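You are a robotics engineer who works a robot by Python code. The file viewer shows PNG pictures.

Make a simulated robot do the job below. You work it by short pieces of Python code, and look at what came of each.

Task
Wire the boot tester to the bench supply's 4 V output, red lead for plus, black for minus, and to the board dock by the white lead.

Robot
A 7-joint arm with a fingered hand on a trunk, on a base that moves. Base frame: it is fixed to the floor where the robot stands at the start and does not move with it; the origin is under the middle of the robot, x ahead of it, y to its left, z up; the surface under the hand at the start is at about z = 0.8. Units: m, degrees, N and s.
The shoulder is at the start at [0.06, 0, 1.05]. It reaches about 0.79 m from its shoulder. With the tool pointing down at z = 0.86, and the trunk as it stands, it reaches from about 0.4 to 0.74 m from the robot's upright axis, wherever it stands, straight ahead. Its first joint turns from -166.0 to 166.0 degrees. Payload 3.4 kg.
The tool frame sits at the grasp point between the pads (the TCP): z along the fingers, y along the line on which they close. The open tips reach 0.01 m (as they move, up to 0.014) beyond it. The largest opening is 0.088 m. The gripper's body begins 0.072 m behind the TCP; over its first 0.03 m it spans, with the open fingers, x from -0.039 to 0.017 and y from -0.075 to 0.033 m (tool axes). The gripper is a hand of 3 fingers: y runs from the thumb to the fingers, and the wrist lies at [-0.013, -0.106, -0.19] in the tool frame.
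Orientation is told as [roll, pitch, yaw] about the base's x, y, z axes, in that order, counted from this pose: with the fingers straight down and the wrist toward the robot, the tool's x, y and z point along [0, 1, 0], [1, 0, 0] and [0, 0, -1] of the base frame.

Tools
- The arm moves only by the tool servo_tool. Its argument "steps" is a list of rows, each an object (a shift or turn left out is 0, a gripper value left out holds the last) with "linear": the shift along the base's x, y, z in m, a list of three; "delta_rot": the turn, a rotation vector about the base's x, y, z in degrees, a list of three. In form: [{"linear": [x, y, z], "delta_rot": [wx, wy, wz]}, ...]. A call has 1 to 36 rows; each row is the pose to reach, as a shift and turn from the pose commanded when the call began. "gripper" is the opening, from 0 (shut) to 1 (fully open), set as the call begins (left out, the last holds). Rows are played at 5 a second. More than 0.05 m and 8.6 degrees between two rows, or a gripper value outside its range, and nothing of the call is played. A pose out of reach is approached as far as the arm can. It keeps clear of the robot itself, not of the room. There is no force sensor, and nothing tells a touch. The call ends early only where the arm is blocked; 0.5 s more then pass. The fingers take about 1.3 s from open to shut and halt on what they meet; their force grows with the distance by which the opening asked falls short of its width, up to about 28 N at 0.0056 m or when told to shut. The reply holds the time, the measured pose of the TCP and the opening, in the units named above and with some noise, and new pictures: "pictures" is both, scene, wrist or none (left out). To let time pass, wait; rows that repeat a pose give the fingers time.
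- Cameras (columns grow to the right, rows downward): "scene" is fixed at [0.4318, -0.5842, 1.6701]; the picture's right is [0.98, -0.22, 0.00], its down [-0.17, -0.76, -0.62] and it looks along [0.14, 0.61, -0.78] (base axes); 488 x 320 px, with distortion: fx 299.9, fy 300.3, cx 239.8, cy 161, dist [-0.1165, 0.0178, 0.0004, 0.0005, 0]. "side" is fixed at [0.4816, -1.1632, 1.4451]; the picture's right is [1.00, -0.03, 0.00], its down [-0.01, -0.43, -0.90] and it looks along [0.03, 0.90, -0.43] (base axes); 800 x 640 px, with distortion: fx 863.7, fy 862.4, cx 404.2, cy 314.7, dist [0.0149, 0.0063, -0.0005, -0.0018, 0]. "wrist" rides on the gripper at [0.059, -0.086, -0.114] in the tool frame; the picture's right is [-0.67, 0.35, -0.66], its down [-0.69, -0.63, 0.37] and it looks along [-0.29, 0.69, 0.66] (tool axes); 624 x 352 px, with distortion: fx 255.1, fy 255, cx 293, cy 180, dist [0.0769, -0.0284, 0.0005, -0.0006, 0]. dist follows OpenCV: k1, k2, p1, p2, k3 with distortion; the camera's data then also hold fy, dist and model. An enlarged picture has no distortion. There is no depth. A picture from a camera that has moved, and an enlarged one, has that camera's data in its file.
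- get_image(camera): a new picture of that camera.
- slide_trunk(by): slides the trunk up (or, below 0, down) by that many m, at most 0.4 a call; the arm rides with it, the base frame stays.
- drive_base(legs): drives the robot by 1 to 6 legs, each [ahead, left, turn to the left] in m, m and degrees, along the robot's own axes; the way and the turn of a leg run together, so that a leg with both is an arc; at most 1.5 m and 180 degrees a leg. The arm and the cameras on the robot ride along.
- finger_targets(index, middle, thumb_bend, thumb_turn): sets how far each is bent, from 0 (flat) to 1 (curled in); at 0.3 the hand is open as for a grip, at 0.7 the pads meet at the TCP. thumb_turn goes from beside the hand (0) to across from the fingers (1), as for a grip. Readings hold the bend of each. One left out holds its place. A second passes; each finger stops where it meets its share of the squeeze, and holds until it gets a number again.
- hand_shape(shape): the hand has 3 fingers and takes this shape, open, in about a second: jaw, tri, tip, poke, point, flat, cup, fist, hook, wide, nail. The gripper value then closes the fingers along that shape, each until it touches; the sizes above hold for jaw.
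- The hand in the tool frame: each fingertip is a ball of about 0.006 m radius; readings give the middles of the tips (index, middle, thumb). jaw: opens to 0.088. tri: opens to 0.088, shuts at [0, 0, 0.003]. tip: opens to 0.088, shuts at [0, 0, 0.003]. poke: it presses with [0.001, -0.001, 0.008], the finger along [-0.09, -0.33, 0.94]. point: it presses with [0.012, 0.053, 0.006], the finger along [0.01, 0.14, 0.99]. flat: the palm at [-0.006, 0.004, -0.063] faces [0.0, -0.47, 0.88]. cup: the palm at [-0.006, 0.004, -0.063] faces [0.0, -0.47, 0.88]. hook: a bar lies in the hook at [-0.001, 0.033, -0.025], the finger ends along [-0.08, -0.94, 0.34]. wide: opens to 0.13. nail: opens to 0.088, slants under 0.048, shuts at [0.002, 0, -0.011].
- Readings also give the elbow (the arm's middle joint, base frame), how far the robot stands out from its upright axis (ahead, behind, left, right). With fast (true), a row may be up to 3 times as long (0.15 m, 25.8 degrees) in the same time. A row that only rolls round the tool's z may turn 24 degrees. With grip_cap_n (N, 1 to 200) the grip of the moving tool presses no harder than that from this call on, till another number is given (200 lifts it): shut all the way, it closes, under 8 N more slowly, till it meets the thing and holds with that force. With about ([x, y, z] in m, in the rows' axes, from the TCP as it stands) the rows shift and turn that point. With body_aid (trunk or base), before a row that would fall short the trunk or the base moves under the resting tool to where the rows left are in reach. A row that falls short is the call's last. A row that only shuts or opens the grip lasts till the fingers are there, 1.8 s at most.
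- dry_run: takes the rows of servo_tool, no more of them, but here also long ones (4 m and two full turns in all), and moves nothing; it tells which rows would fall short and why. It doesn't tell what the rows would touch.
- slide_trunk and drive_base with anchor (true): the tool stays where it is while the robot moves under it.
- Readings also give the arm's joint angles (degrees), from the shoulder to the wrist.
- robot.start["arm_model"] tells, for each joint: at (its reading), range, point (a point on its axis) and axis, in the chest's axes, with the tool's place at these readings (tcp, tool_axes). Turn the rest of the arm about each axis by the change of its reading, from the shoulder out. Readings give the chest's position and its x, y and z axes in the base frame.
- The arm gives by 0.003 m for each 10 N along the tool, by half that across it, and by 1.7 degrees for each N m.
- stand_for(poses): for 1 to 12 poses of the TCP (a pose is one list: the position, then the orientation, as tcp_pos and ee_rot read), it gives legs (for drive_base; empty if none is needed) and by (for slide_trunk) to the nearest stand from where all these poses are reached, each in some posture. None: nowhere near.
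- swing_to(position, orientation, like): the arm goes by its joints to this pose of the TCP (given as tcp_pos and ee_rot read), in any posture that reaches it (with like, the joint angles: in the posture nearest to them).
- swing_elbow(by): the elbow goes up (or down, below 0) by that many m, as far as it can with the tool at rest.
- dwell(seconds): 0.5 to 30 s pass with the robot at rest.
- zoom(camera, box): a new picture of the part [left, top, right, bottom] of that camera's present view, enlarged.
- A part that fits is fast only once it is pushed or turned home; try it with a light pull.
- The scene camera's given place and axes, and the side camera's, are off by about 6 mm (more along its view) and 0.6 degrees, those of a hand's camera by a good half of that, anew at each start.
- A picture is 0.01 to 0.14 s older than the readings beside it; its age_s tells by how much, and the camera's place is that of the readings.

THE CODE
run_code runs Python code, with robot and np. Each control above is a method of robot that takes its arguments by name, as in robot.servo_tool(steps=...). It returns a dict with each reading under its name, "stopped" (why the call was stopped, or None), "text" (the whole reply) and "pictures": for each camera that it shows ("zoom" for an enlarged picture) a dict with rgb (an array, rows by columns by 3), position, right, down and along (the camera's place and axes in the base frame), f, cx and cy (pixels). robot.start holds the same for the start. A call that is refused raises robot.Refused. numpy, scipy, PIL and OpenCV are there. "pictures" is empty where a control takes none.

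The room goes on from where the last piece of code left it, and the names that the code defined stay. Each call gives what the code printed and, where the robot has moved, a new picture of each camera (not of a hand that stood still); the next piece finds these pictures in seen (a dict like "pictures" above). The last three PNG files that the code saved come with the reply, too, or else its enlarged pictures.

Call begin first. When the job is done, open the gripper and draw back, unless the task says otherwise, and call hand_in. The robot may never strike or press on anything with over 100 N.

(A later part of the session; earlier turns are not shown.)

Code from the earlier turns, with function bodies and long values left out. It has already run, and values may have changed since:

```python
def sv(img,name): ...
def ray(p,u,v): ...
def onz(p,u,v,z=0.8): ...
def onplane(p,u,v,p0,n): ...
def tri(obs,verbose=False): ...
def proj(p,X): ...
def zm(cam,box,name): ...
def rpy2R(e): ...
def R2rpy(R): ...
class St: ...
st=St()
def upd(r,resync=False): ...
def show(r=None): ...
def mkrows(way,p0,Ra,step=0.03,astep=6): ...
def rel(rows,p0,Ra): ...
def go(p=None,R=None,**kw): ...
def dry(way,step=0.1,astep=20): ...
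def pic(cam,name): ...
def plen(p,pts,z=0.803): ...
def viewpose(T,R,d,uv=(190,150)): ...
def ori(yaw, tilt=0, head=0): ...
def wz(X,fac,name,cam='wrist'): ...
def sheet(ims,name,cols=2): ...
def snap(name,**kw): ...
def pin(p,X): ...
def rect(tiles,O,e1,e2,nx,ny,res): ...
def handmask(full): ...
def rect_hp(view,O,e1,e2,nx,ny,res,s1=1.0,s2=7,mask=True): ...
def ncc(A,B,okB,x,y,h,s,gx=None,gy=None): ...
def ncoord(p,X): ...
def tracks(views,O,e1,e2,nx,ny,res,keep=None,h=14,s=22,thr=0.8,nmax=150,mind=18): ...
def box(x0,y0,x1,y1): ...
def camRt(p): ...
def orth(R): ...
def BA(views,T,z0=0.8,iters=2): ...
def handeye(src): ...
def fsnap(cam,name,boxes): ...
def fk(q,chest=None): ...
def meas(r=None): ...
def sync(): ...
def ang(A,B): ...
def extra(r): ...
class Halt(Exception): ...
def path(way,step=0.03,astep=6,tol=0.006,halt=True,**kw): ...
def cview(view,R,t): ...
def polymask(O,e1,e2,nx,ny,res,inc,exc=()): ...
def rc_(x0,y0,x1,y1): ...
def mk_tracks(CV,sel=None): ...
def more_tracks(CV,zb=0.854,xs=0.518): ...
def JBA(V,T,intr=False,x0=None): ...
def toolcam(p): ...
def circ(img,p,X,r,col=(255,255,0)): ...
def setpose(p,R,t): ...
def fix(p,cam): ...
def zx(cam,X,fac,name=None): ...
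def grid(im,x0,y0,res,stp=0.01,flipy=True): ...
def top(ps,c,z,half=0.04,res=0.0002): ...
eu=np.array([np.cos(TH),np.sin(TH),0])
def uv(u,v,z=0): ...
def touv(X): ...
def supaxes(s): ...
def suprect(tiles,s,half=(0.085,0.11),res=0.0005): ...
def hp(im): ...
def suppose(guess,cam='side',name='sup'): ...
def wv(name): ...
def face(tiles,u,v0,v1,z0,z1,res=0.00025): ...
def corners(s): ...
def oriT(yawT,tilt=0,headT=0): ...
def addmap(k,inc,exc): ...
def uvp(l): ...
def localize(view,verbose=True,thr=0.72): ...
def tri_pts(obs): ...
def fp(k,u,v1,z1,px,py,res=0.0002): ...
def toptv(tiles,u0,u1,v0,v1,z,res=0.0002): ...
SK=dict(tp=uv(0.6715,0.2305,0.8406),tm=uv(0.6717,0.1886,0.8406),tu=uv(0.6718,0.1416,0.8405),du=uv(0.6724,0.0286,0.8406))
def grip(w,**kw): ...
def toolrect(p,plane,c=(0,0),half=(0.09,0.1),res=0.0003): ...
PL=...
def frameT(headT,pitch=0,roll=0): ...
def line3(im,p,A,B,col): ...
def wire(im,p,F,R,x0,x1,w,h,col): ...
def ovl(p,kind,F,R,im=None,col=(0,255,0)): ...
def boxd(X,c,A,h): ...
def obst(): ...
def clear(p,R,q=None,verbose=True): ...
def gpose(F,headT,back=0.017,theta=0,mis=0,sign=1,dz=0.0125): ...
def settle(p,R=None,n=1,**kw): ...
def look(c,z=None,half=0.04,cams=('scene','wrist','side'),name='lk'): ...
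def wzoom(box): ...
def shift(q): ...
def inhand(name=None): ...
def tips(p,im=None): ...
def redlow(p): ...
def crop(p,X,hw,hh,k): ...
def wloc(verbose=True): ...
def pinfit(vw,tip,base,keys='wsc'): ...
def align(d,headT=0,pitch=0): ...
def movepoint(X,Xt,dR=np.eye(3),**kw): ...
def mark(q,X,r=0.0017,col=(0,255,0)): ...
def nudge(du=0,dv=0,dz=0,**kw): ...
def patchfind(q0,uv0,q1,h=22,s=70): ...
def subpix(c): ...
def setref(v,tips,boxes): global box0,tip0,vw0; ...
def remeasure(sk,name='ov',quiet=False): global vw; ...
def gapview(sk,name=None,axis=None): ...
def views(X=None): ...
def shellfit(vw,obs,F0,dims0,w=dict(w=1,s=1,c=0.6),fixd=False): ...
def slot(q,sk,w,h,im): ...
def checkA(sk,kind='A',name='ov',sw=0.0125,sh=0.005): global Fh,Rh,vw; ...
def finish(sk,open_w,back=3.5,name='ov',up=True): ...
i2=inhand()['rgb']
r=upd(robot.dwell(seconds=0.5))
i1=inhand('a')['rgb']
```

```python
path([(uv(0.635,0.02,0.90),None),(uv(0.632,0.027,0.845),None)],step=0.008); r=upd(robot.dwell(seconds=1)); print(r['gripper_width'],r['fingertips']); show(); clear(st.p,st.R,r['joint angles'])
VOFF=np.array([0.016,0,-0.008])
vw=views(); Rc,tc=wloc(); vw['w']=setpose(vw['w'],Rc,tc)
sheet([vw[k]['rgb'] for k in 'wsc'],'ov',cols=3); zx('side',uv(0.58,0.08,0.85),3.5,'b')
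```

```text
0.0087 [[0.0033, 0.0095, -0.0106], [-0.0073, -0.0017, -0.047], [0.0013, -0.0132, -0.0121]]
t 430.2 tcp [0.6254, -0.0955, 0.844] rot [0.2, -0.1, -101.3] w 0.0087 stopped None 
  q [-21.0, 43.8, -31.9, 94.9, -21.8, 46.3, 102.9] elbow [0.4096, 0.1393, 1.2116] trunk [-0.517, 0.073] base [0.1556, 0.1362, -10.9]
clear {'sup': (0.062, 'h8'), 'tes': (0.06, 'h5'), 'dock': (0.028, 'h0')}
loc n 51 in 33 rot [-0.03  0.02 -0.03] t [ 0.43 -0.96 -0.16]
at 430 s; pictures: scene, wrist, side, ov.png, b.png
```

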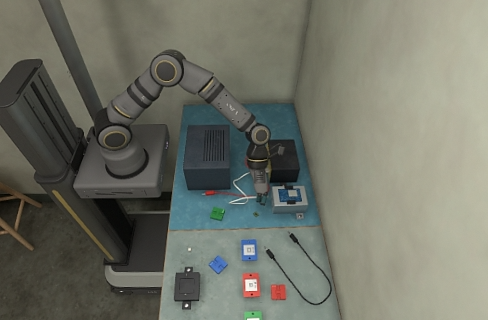

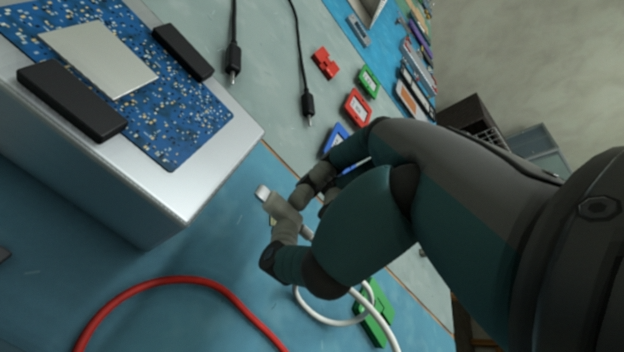

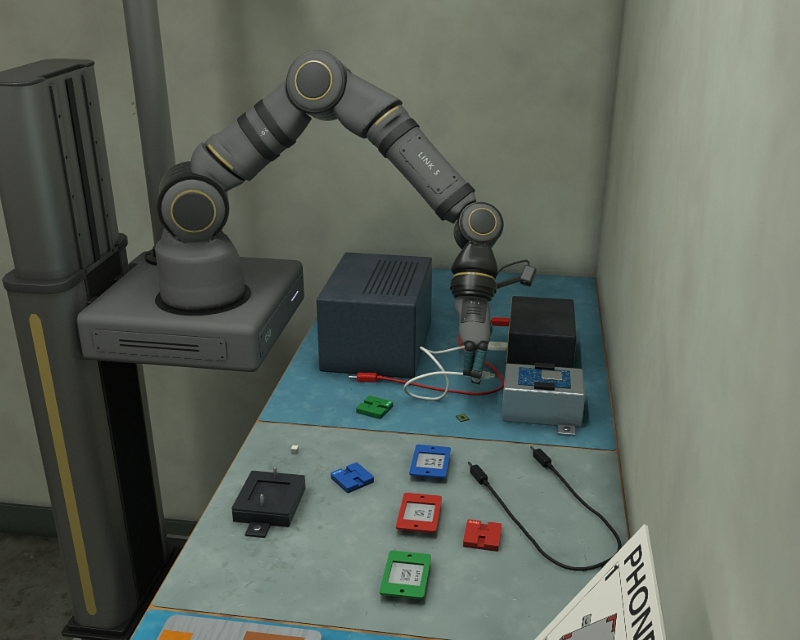

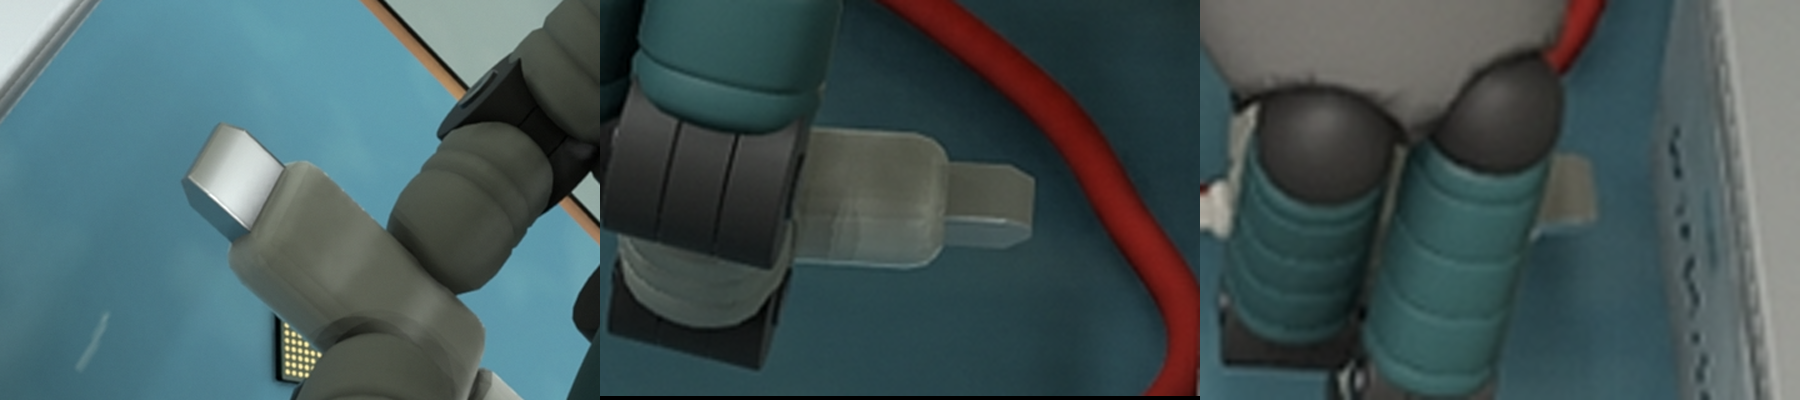

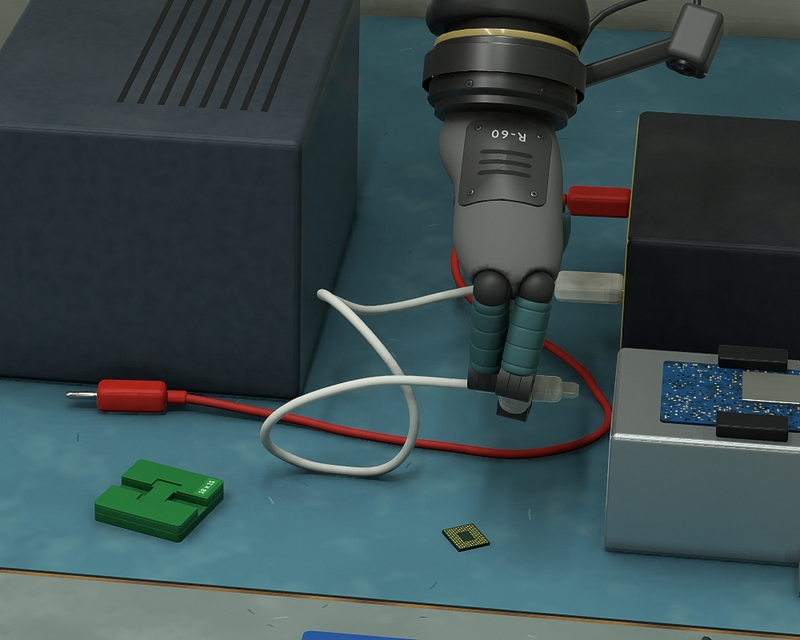

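```python
t,R=meas(); Fh=t+R@np.array([0.0175,-0.002,-0.008])
obs=[('w',(1,-1,1),(244,131)),('w',(1,1,1),(201,184)),('w',(0,1,1),(247,229)),('w',(0,-1,1),(285,167)),
('s',(0,1,1),(349,162)),('s',(1,1,1),(413,165)),('s',(0,-1,1),(345,215)),('s',(1,-1,1),(410,218)),('s',(0,-1,-1),(344,244)),('s',(1,-1,-1),(408,247)),
('c',(1,1,1),(381,153)),('c',(1,-1,1),(382,217)),('c',(1,-1,-1),(382,230))]
Fh,Rh,dC=shellfit(vw,obs,Fh,(0.005,0.0083,0.0026))
PL['C'].update(w=dC[1],h=dC[2],l=0.0066); print(R.T@(Fh-t))
sheet([ovl(vw[k],'C',Fh,Rh) for k in 'wsc'],'ov',cols=3)
```

```text
F [0.6517 0.0274 0.851 ] head,pitch,roll [-0.4  1.6  2.7] dims [5.1  7.82 2.72] rms 0.13
[ 0.0196 -0.0019 -0.0069]
at 430 s; pictures: ov.png
```

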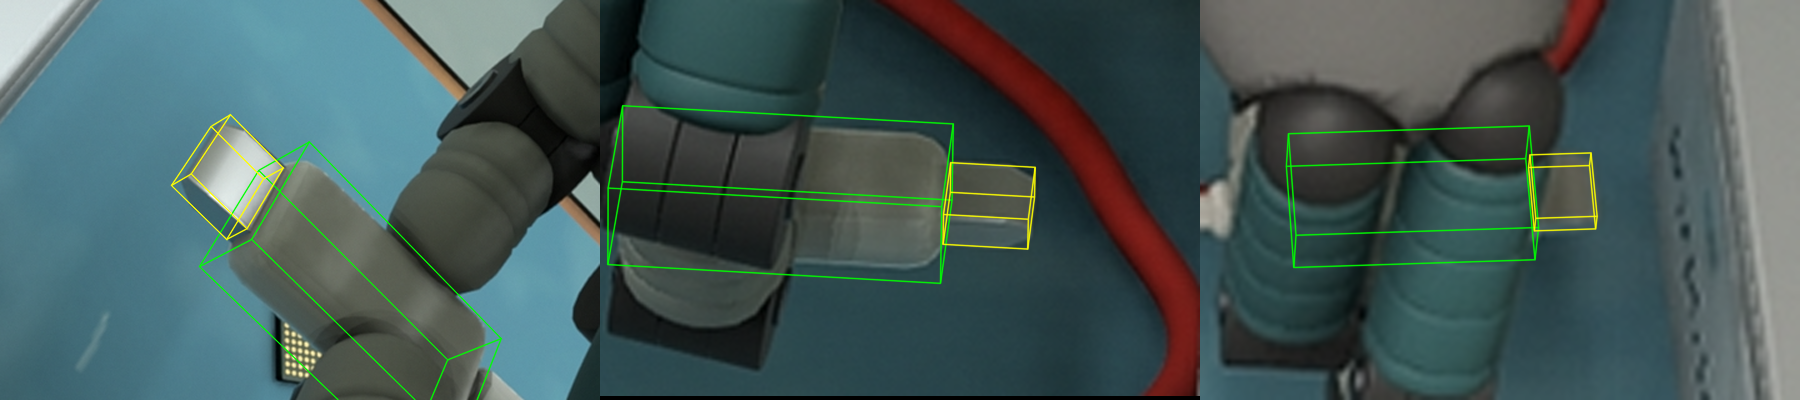

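```python
PL['C']['l']=0.0068
t,R=meas(); F_T=R.T@(Fh-t); R_T=R.T@Rh
dR=frameT(0.25,0,0)@frameT(-0.4,1.6,2.2).T
movepoint(Fh+0.0068*Rh[:,0],SK['du']-0.003*eu,dR,step=0.004,astep=1.5); r=upd(robot.dwell(seconds=1)); print(r['gripper_width'],r['fingertips']); clear(*meas(),r['joint angles'])
checkA(SK['du'],'C')
```

```text
0.0087 [[0.0033, 0.0095, -0.0106], [-0.0073, -0.0017, -0.047], [0.0013, -0.0132, -0.0121]]
clear {'sup': (0.068, 'h8'), 'tes': (0.048, 'h5'), 'dock': (0.016, 'h0')}
tip by reading [-3.71  0.56 -0.41]
at 432 s; pictures: scene, wrist, side, ov.png
```

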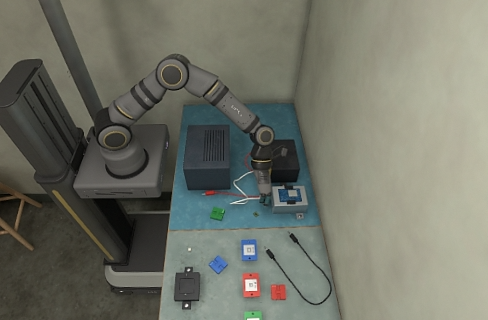

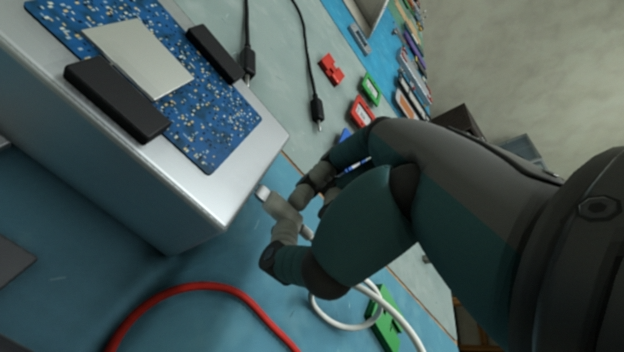

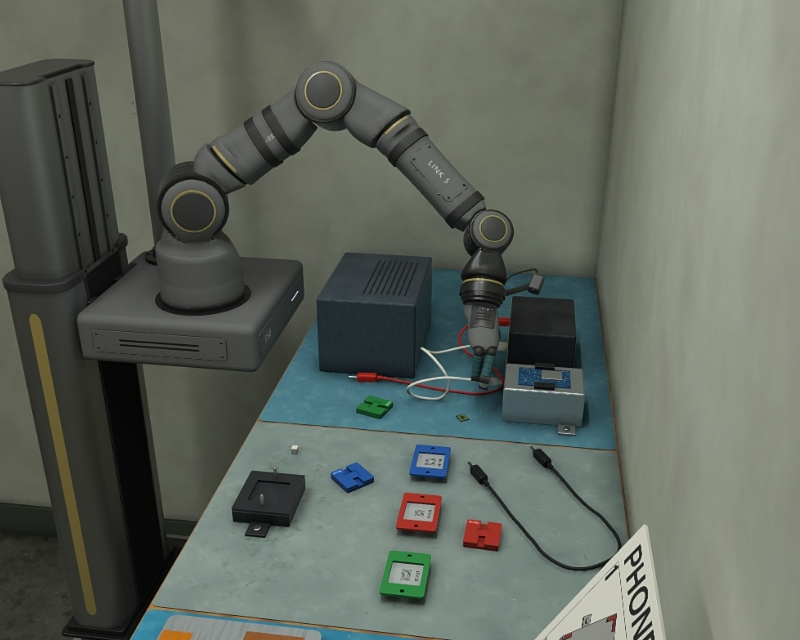

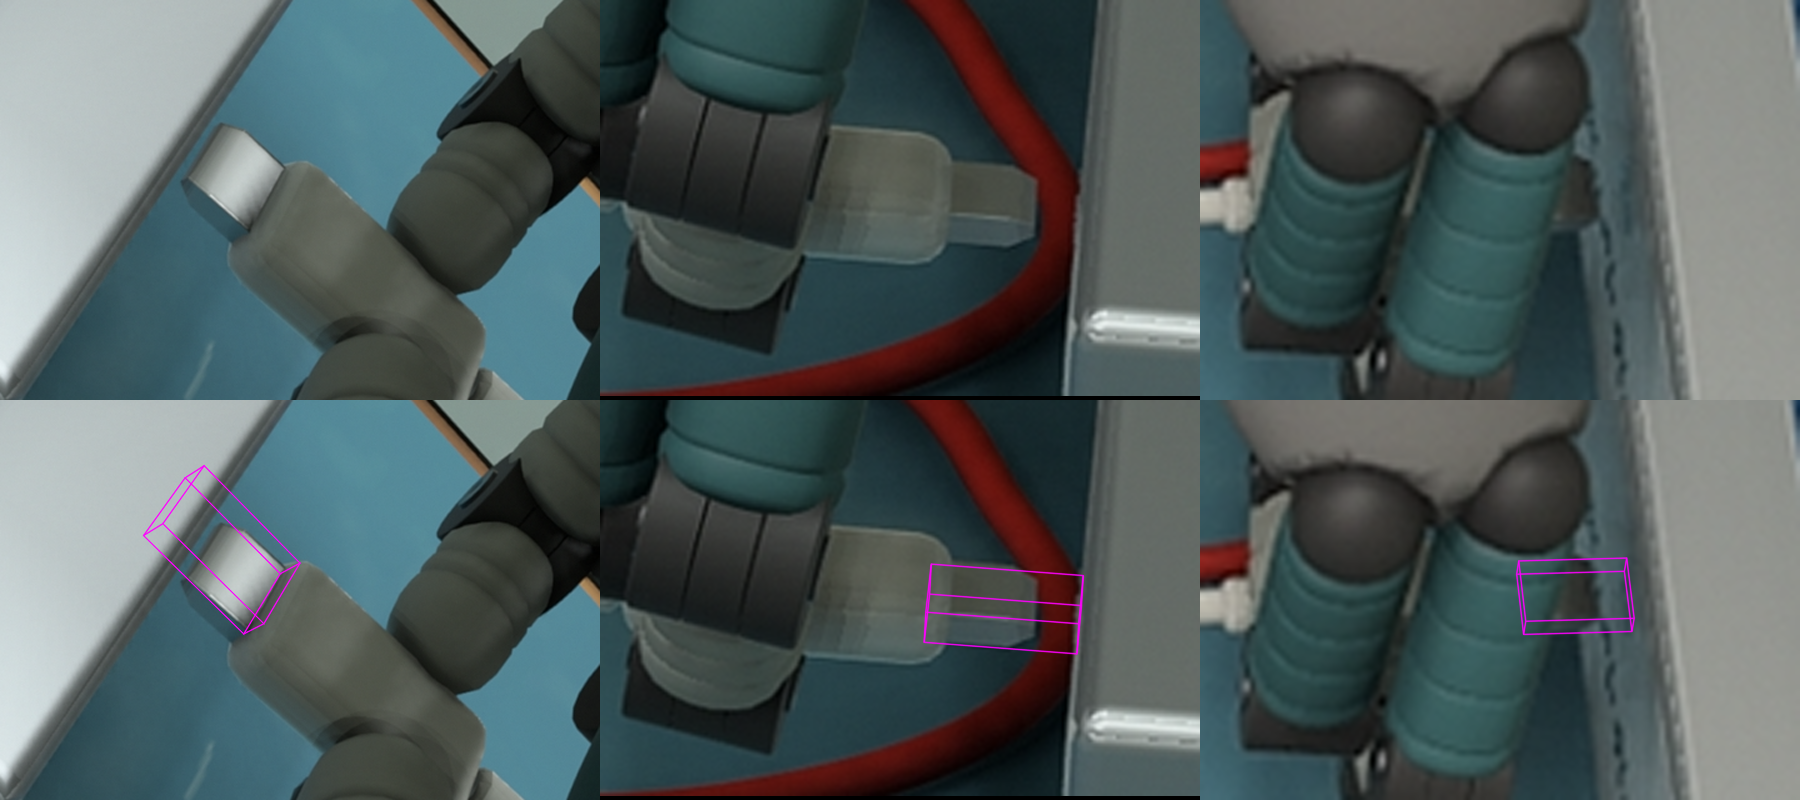

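```python
r=nudge(2.6,0,-0.2,step=0.001); checkA(SK['du'],'C')
```

```text
tip by reading [-0.82  0.41 -0.31]
at 434 s; pictures: scene, wrist, side, ov.png
```

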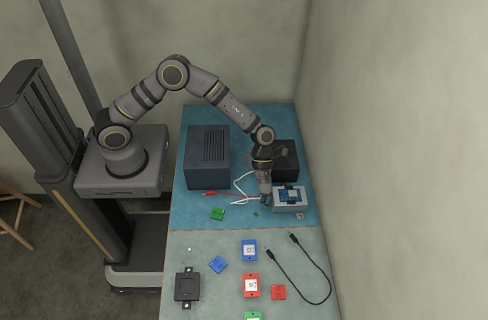

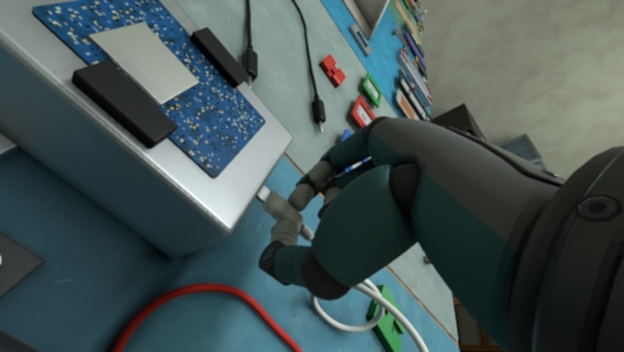

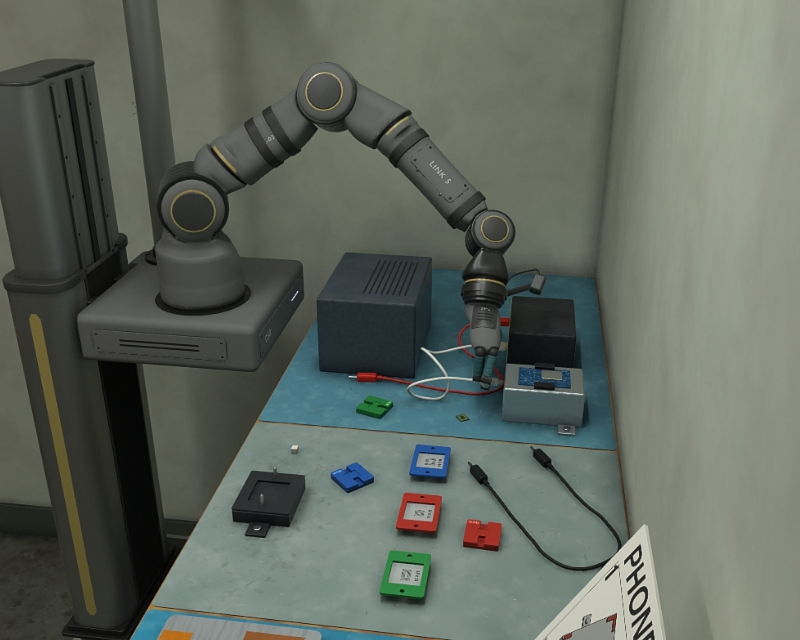

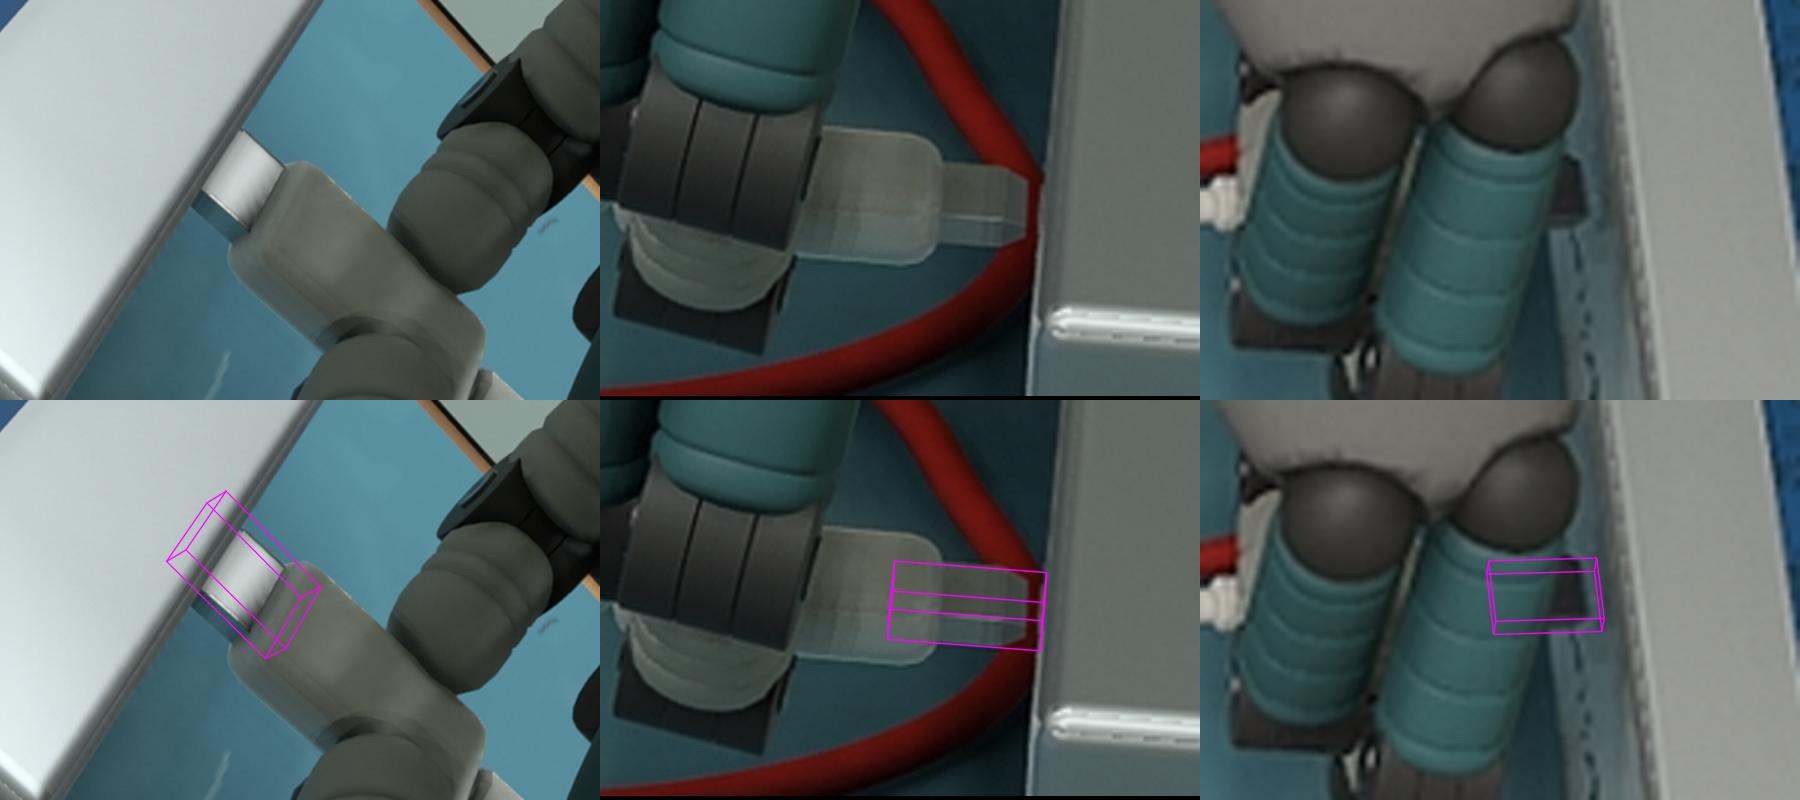

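```python
g=[]
r=nudge(2.2,-0.4,0,step=0.001,tol=0.012); print(touv(r['tcp_pos']),touv(st.p),r['gripper_width'],r['fingertips']); g+=gapview(SK['du'])
r=nudge(2.2,0,0,step=0.001,tol=0.012); print(touv(r['tcp_pos']),touv(st.p),r['gripper_width'],r['fingertips']); g+=gapview(SK['du'])
sheet(g,'ov',cols=2); inhand('a')
```

```text
[0.6469 0.0258 0.8353] [0.6476 0.0273 0.8351] 0.0087 [[0.0033, 0.0095, -0.0106], [-0.0073, -0.0017, -0.047], [0.0013, -0.0132, -0.0121]]
[0.6487 0.0259 0.8354] [0.6498 0.0273 0.8351] 0.0084 [[0.0033, 0.0095, -0.0106], [-0.0073, -0.0017, -0.047], [0.0011, -0.013, -0.011]]
at 437 s; pictures: scene, wrist, side, ov.png, a.png
```

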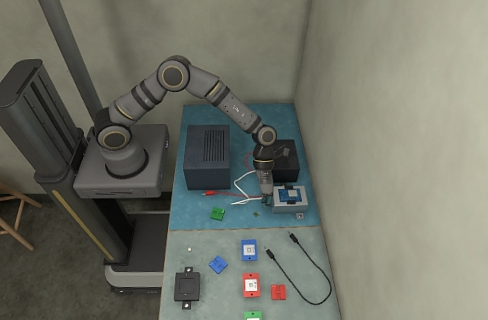

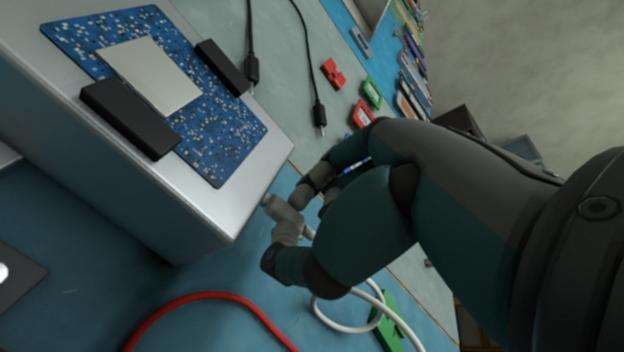

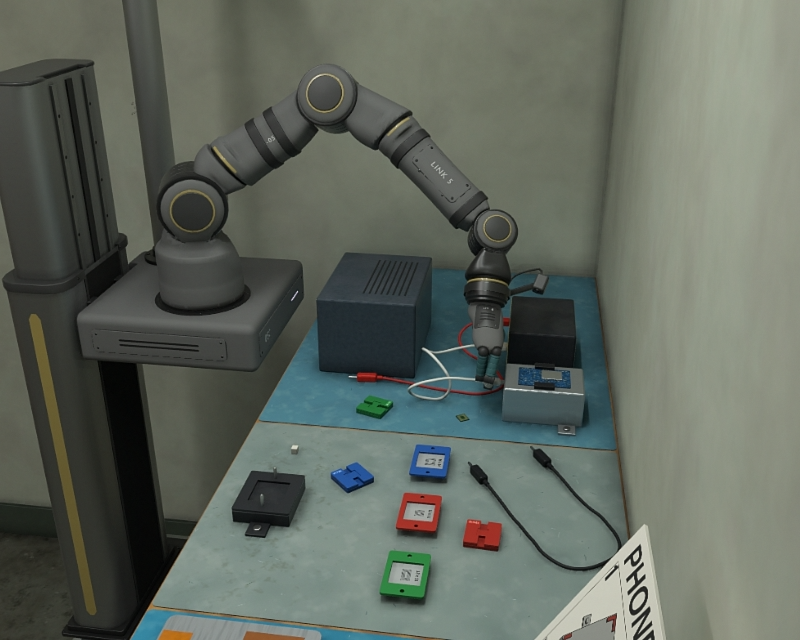

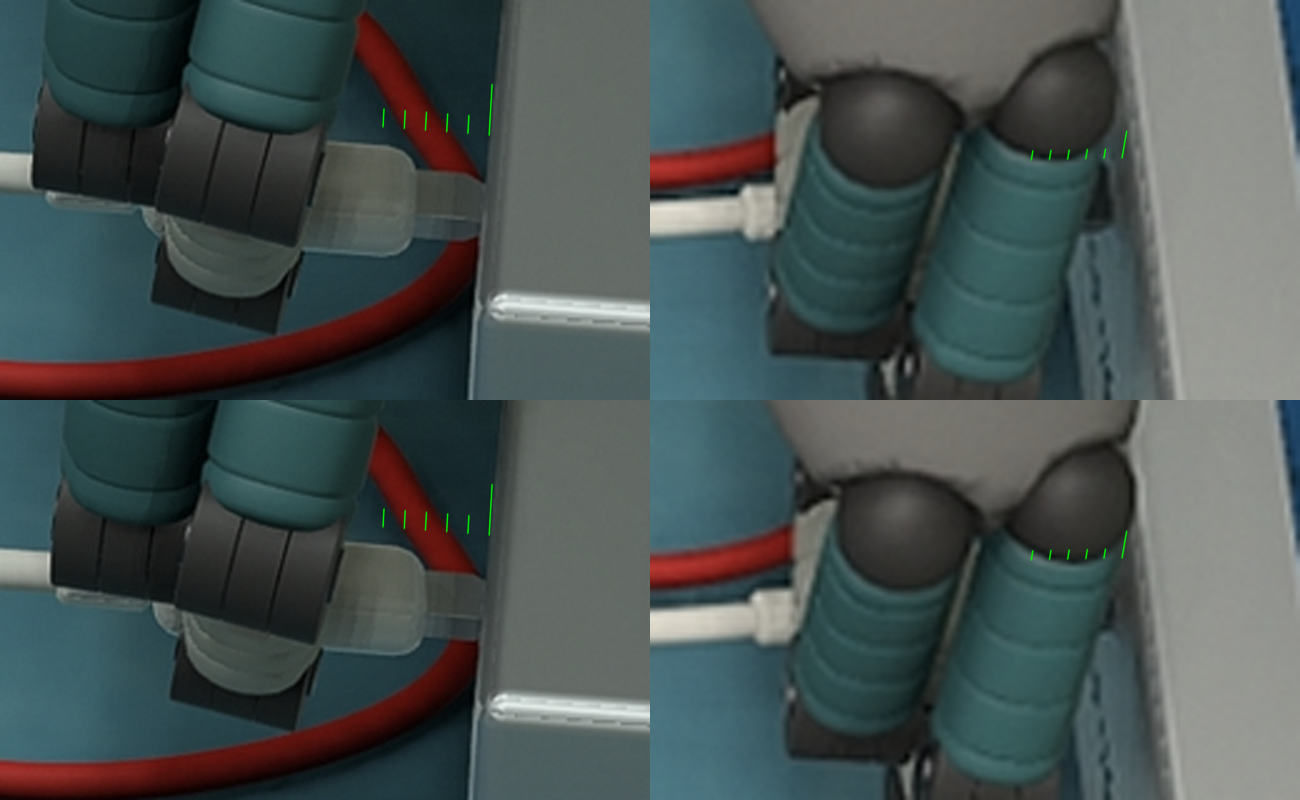

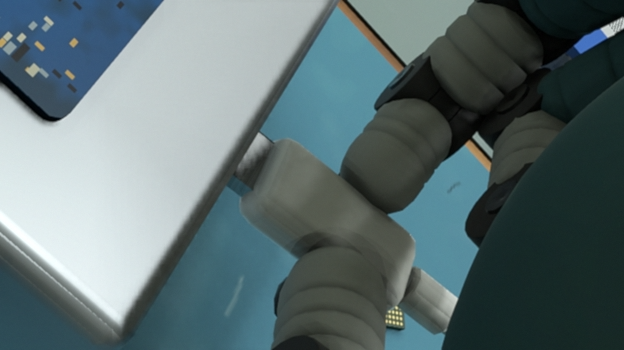

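```python
g=[]
r=grip(0.0,grip_cap_n=9); r=upd(robot.dwell(seconds=0.5)); print(r['gripper_width'],r['fingertips']); h=[inhand()['rgb']]
for i in range(2):
    r=nudge(2.0,0,0,step=0.001,tol=0.012); print(touv(r['tcp_pos']),touv(st.p),r['gripper_width'],r['fingertips']); g+=gapview(SK['du']); h.append(inhand()['rgb'])
sheet(g,'ov',cols=2); sheet(h,'a',cols=3)
```

```text
0.0074 [[0.0022, 0.0086, -0.0099], [-0.0072, -0.0024, -0.049], [0.0016, -0.0136, -0.0111]]
[0.6489 0.0266 0.8343] [0.6518 0.0273 0.8351] 0.0074 [[0.0022, 0.0086, -0.0099], [-0.0072, -0.0024, -0.049], [0.0021, -0.0125, -0.0119]]
[0.6519 0.0258 0.8354] [0.6538 0.0273 0.8351] 0.0074 [[0.0022, 0.0086, -0.0099], [-0.0072, -0.0024, -0.049], [0.0021, -0.0125, -0.0119]]
at 441 s; pictures: scene, wrist, side, ov.png, a.png
```

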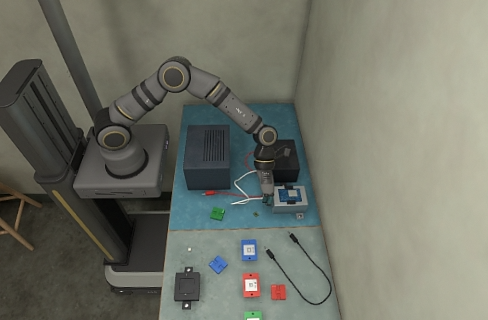

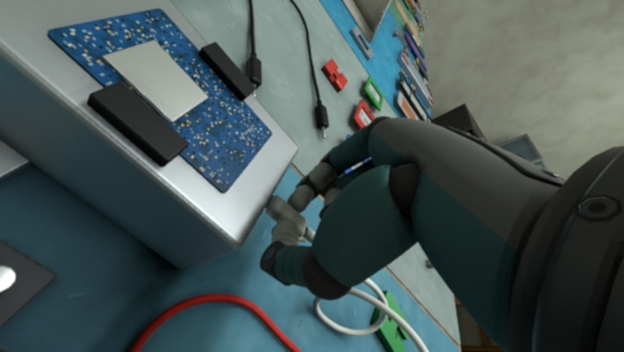

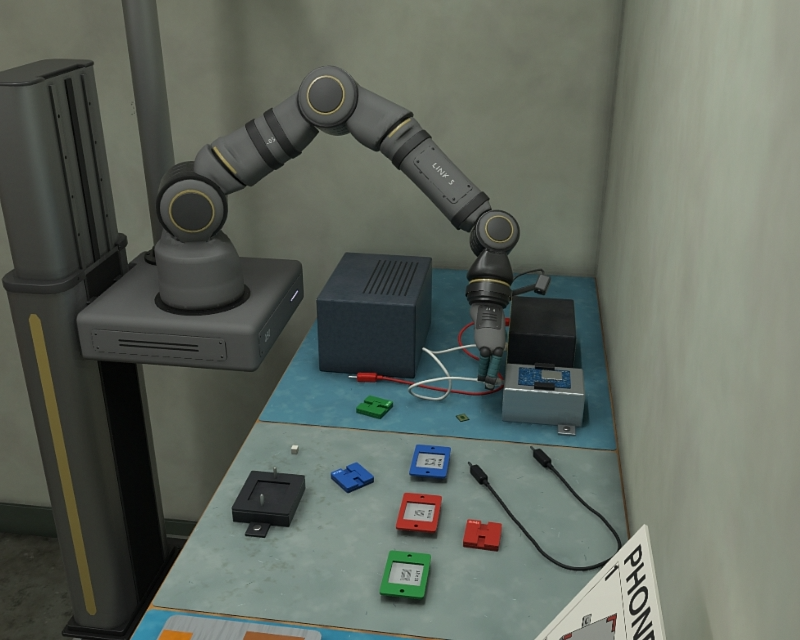

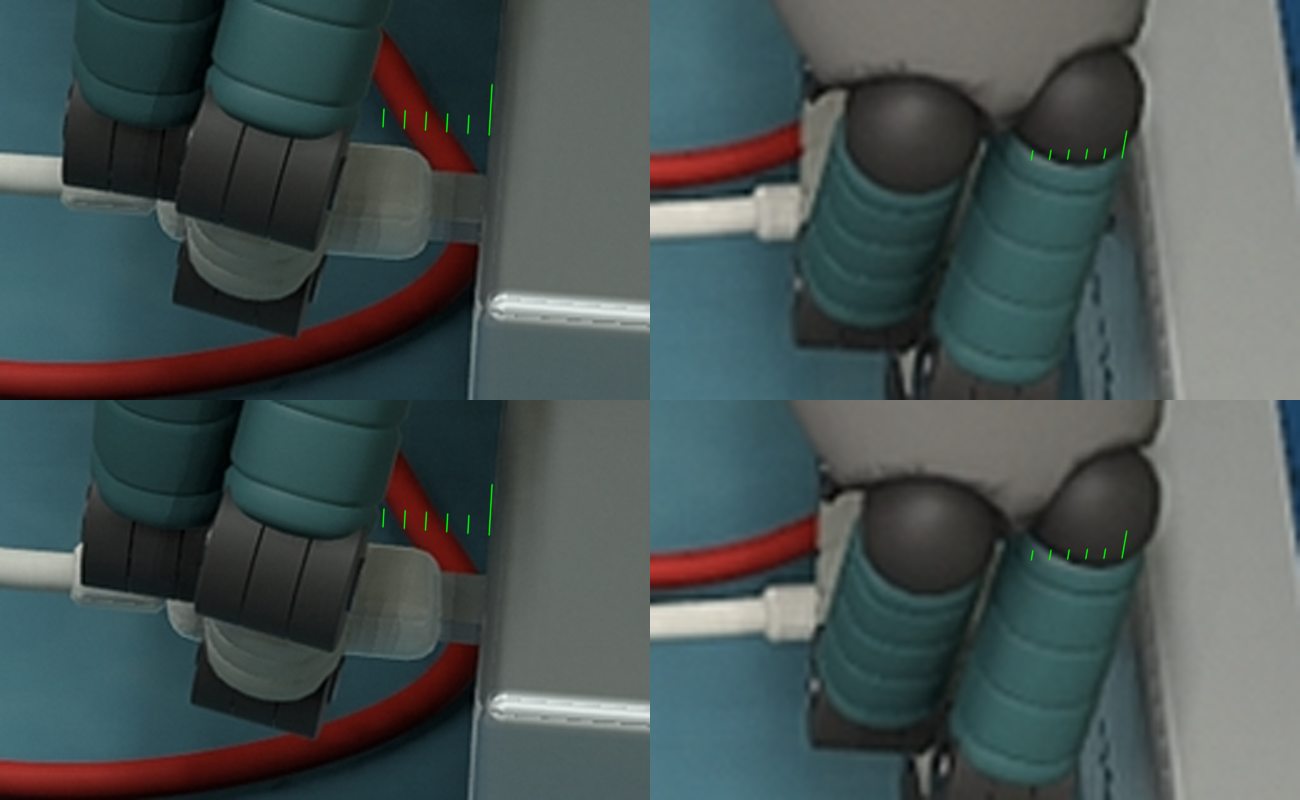

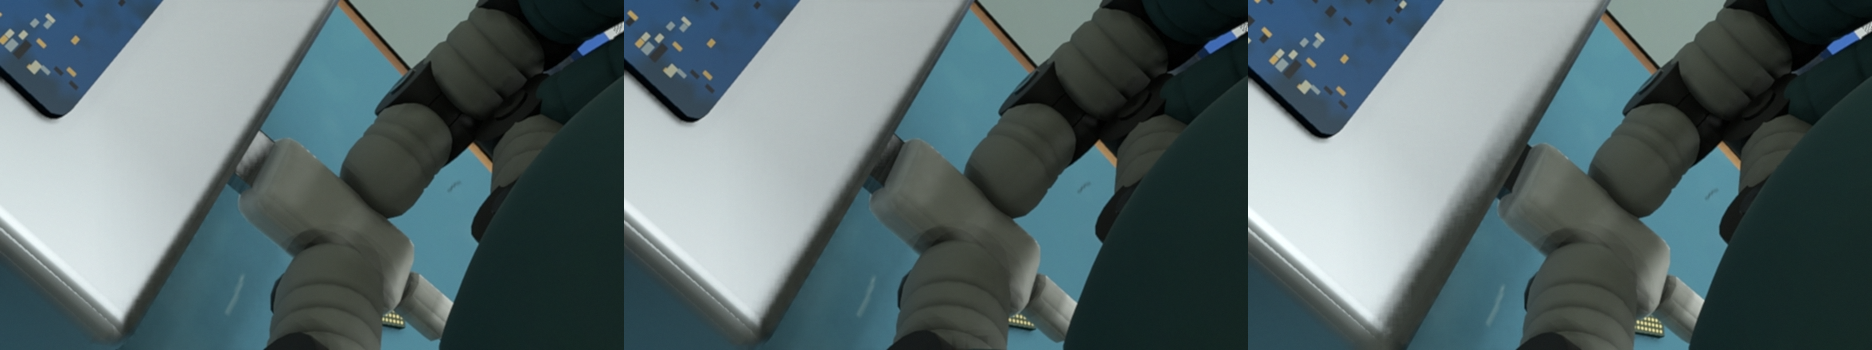

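```python
g=[]
r=grip(0.0,grip_cap_n=14); r=nudge(0,0.7,0); print(r['gripper_width'],r['fingertips']); h=[inhand()['rgb']]
for i in range(2):
    r=nudge(2.0,0,0,step=0.001,tol=0.012); print(touv(r['tcp_pos']),touv(st.p),r['gripper_width'],r['fingertips']); g+=gapview(SK['du']); h.append(inhand()['rgb'])
sheet(g,'ov',cols=2); sheet(h,'a',cols=3)
```

```text
0.0072 [[0.0022, 0.0086, -0.0099], [-0.0072, -0.0024, -0.049], [0.0022, -0.012, -0.0119]]
[0.6535 0.0245 0.8361] [0.6558 0.028  0.8351] 0.0069 [[0.0022, 0.0086, -0.0099], [-0.0072, -0.0024, -0.049], [0.0016, -0.0125, -0.0116]]
[0.6526 0.026  0.8354] [0.6578 0.028  0.8351] 0.0068 [[0.0022, 0.0086, -0.0099], [-0.0072, -0.0024, -0.049], [0.0009, -0.012, -0.0124]]
at 445 s; pictures: scene, wrist, side, ov.png, a.png
```

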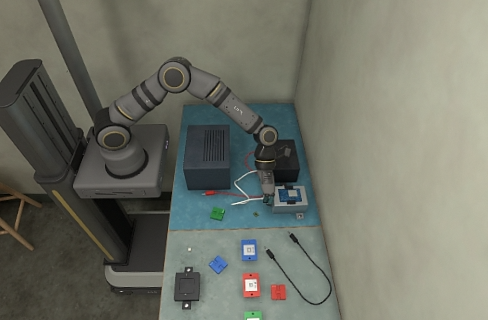

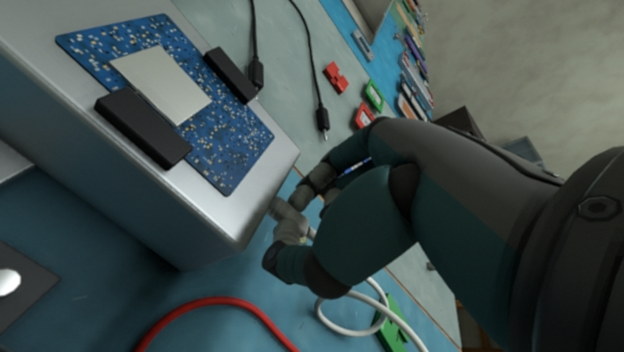

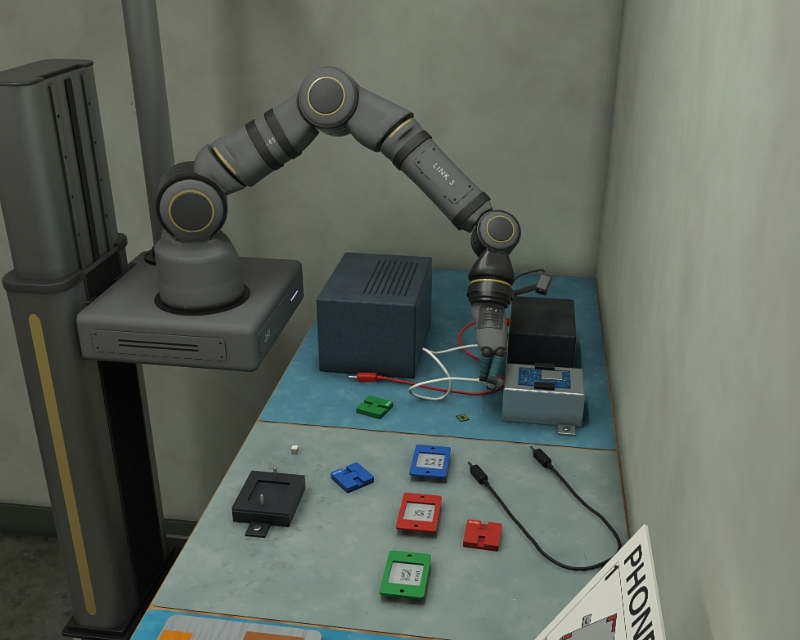

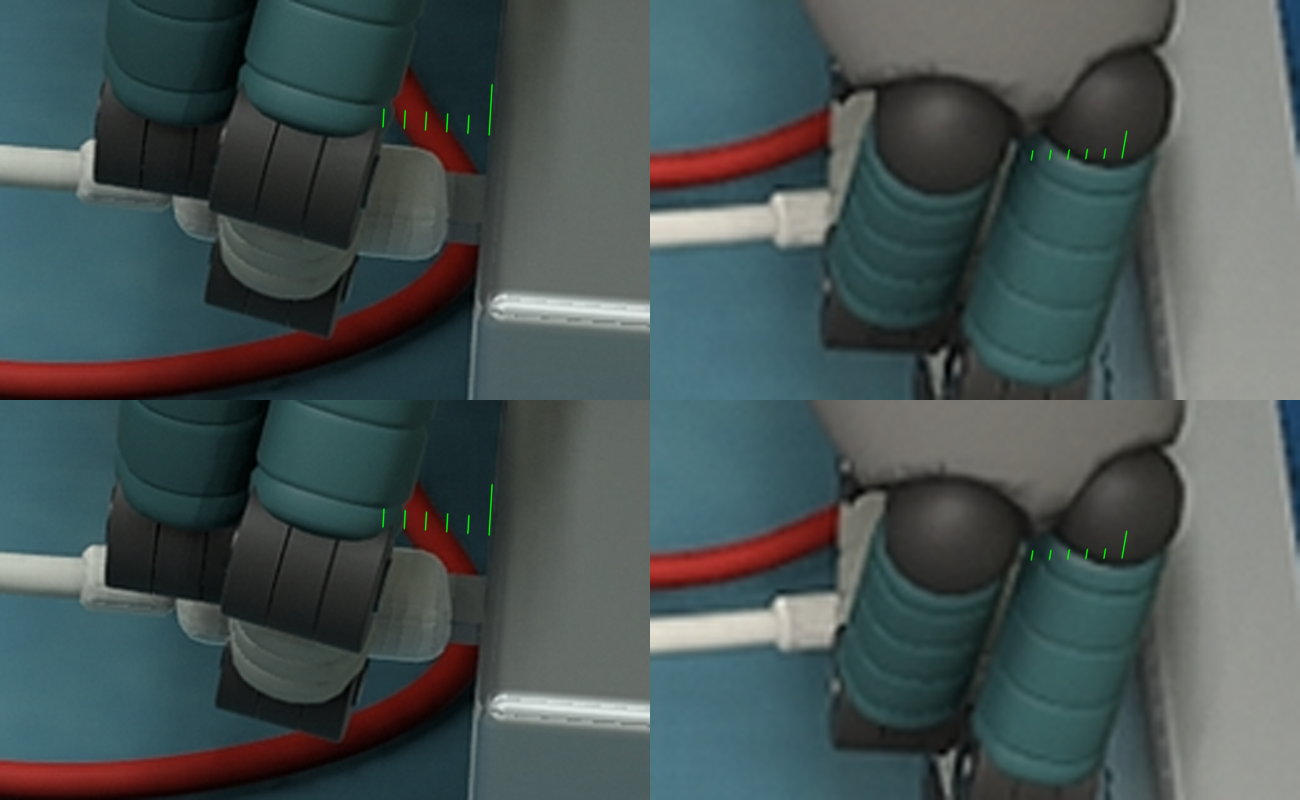

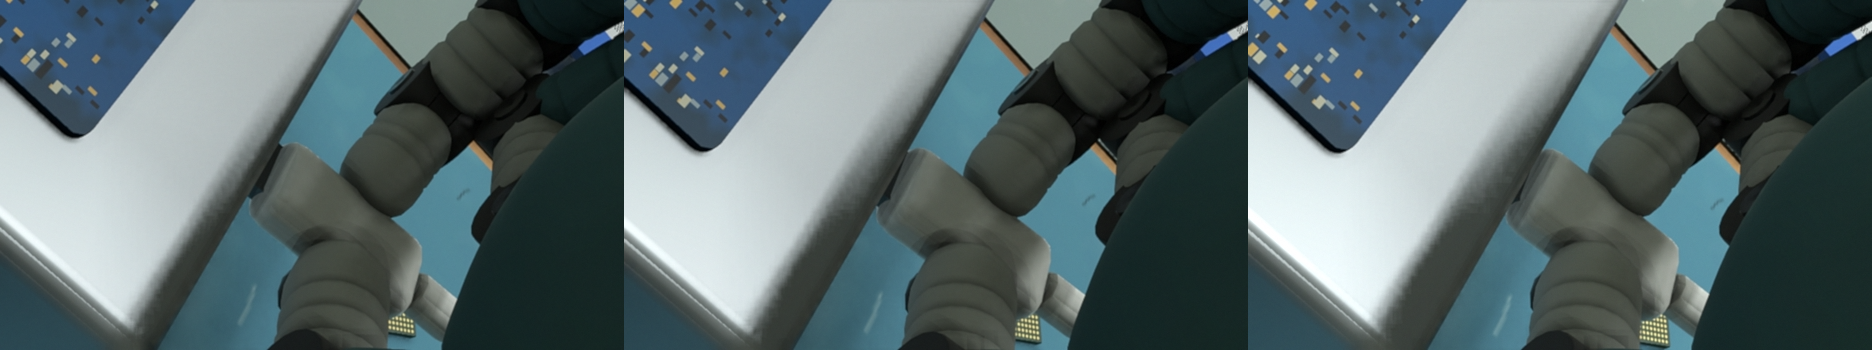

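```python
import inspect
show()
gapview(SK['du'])
```

```text
t 444.9 tcp [0.6456, -0.099, 0.8354] rot [-1.4, -2.1, -100.7] w 0.0068 stopped None 
  q [-19.5, 50.0, -30.7, 86.4, -21.2, 49.9, 101.7] elbow [0.4291, 0.1341, 1.1911] trunk [-0.517, 0.073] base [0.1556, 0.1362, -10.9]
at 445 s; pictures: 832_zoom.png, 833_zoom.png
```

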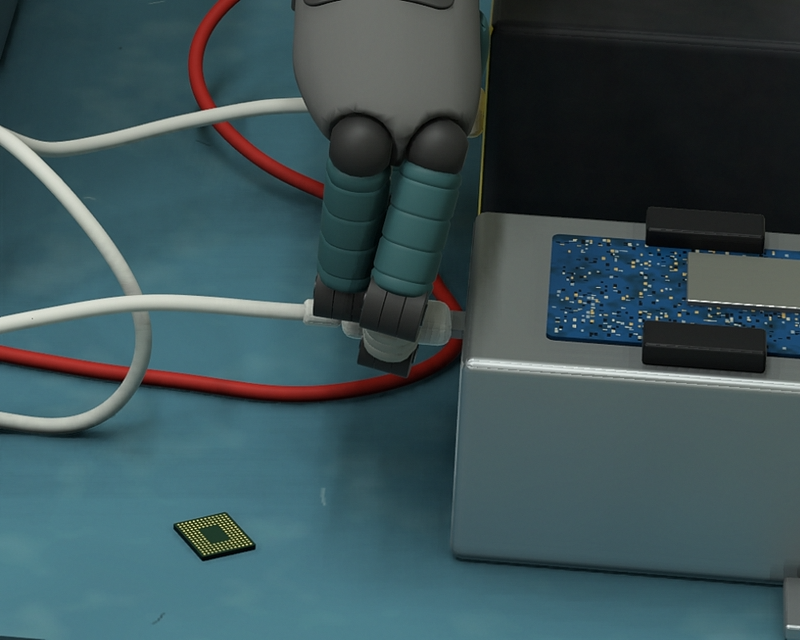

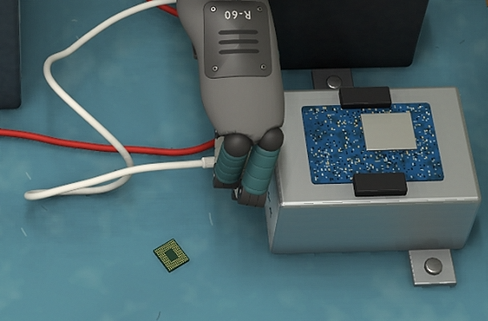

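```python
g=gapview(SK['du'])
r=nudge(2,0.3,0,step=0.001,tol=0.012); print(touv(r['tcp_pos']),touv(st.p),r['gripper_width'])
g+=gapview(SK['du'])
sheet(g,'ov',cols=2)
```

```text
[0.6539 0.027  0.835 ] [0.6598 0.0283 0.8351] 0.0068
at 446 s; pictures: scene, wrist, side, ov.png
```

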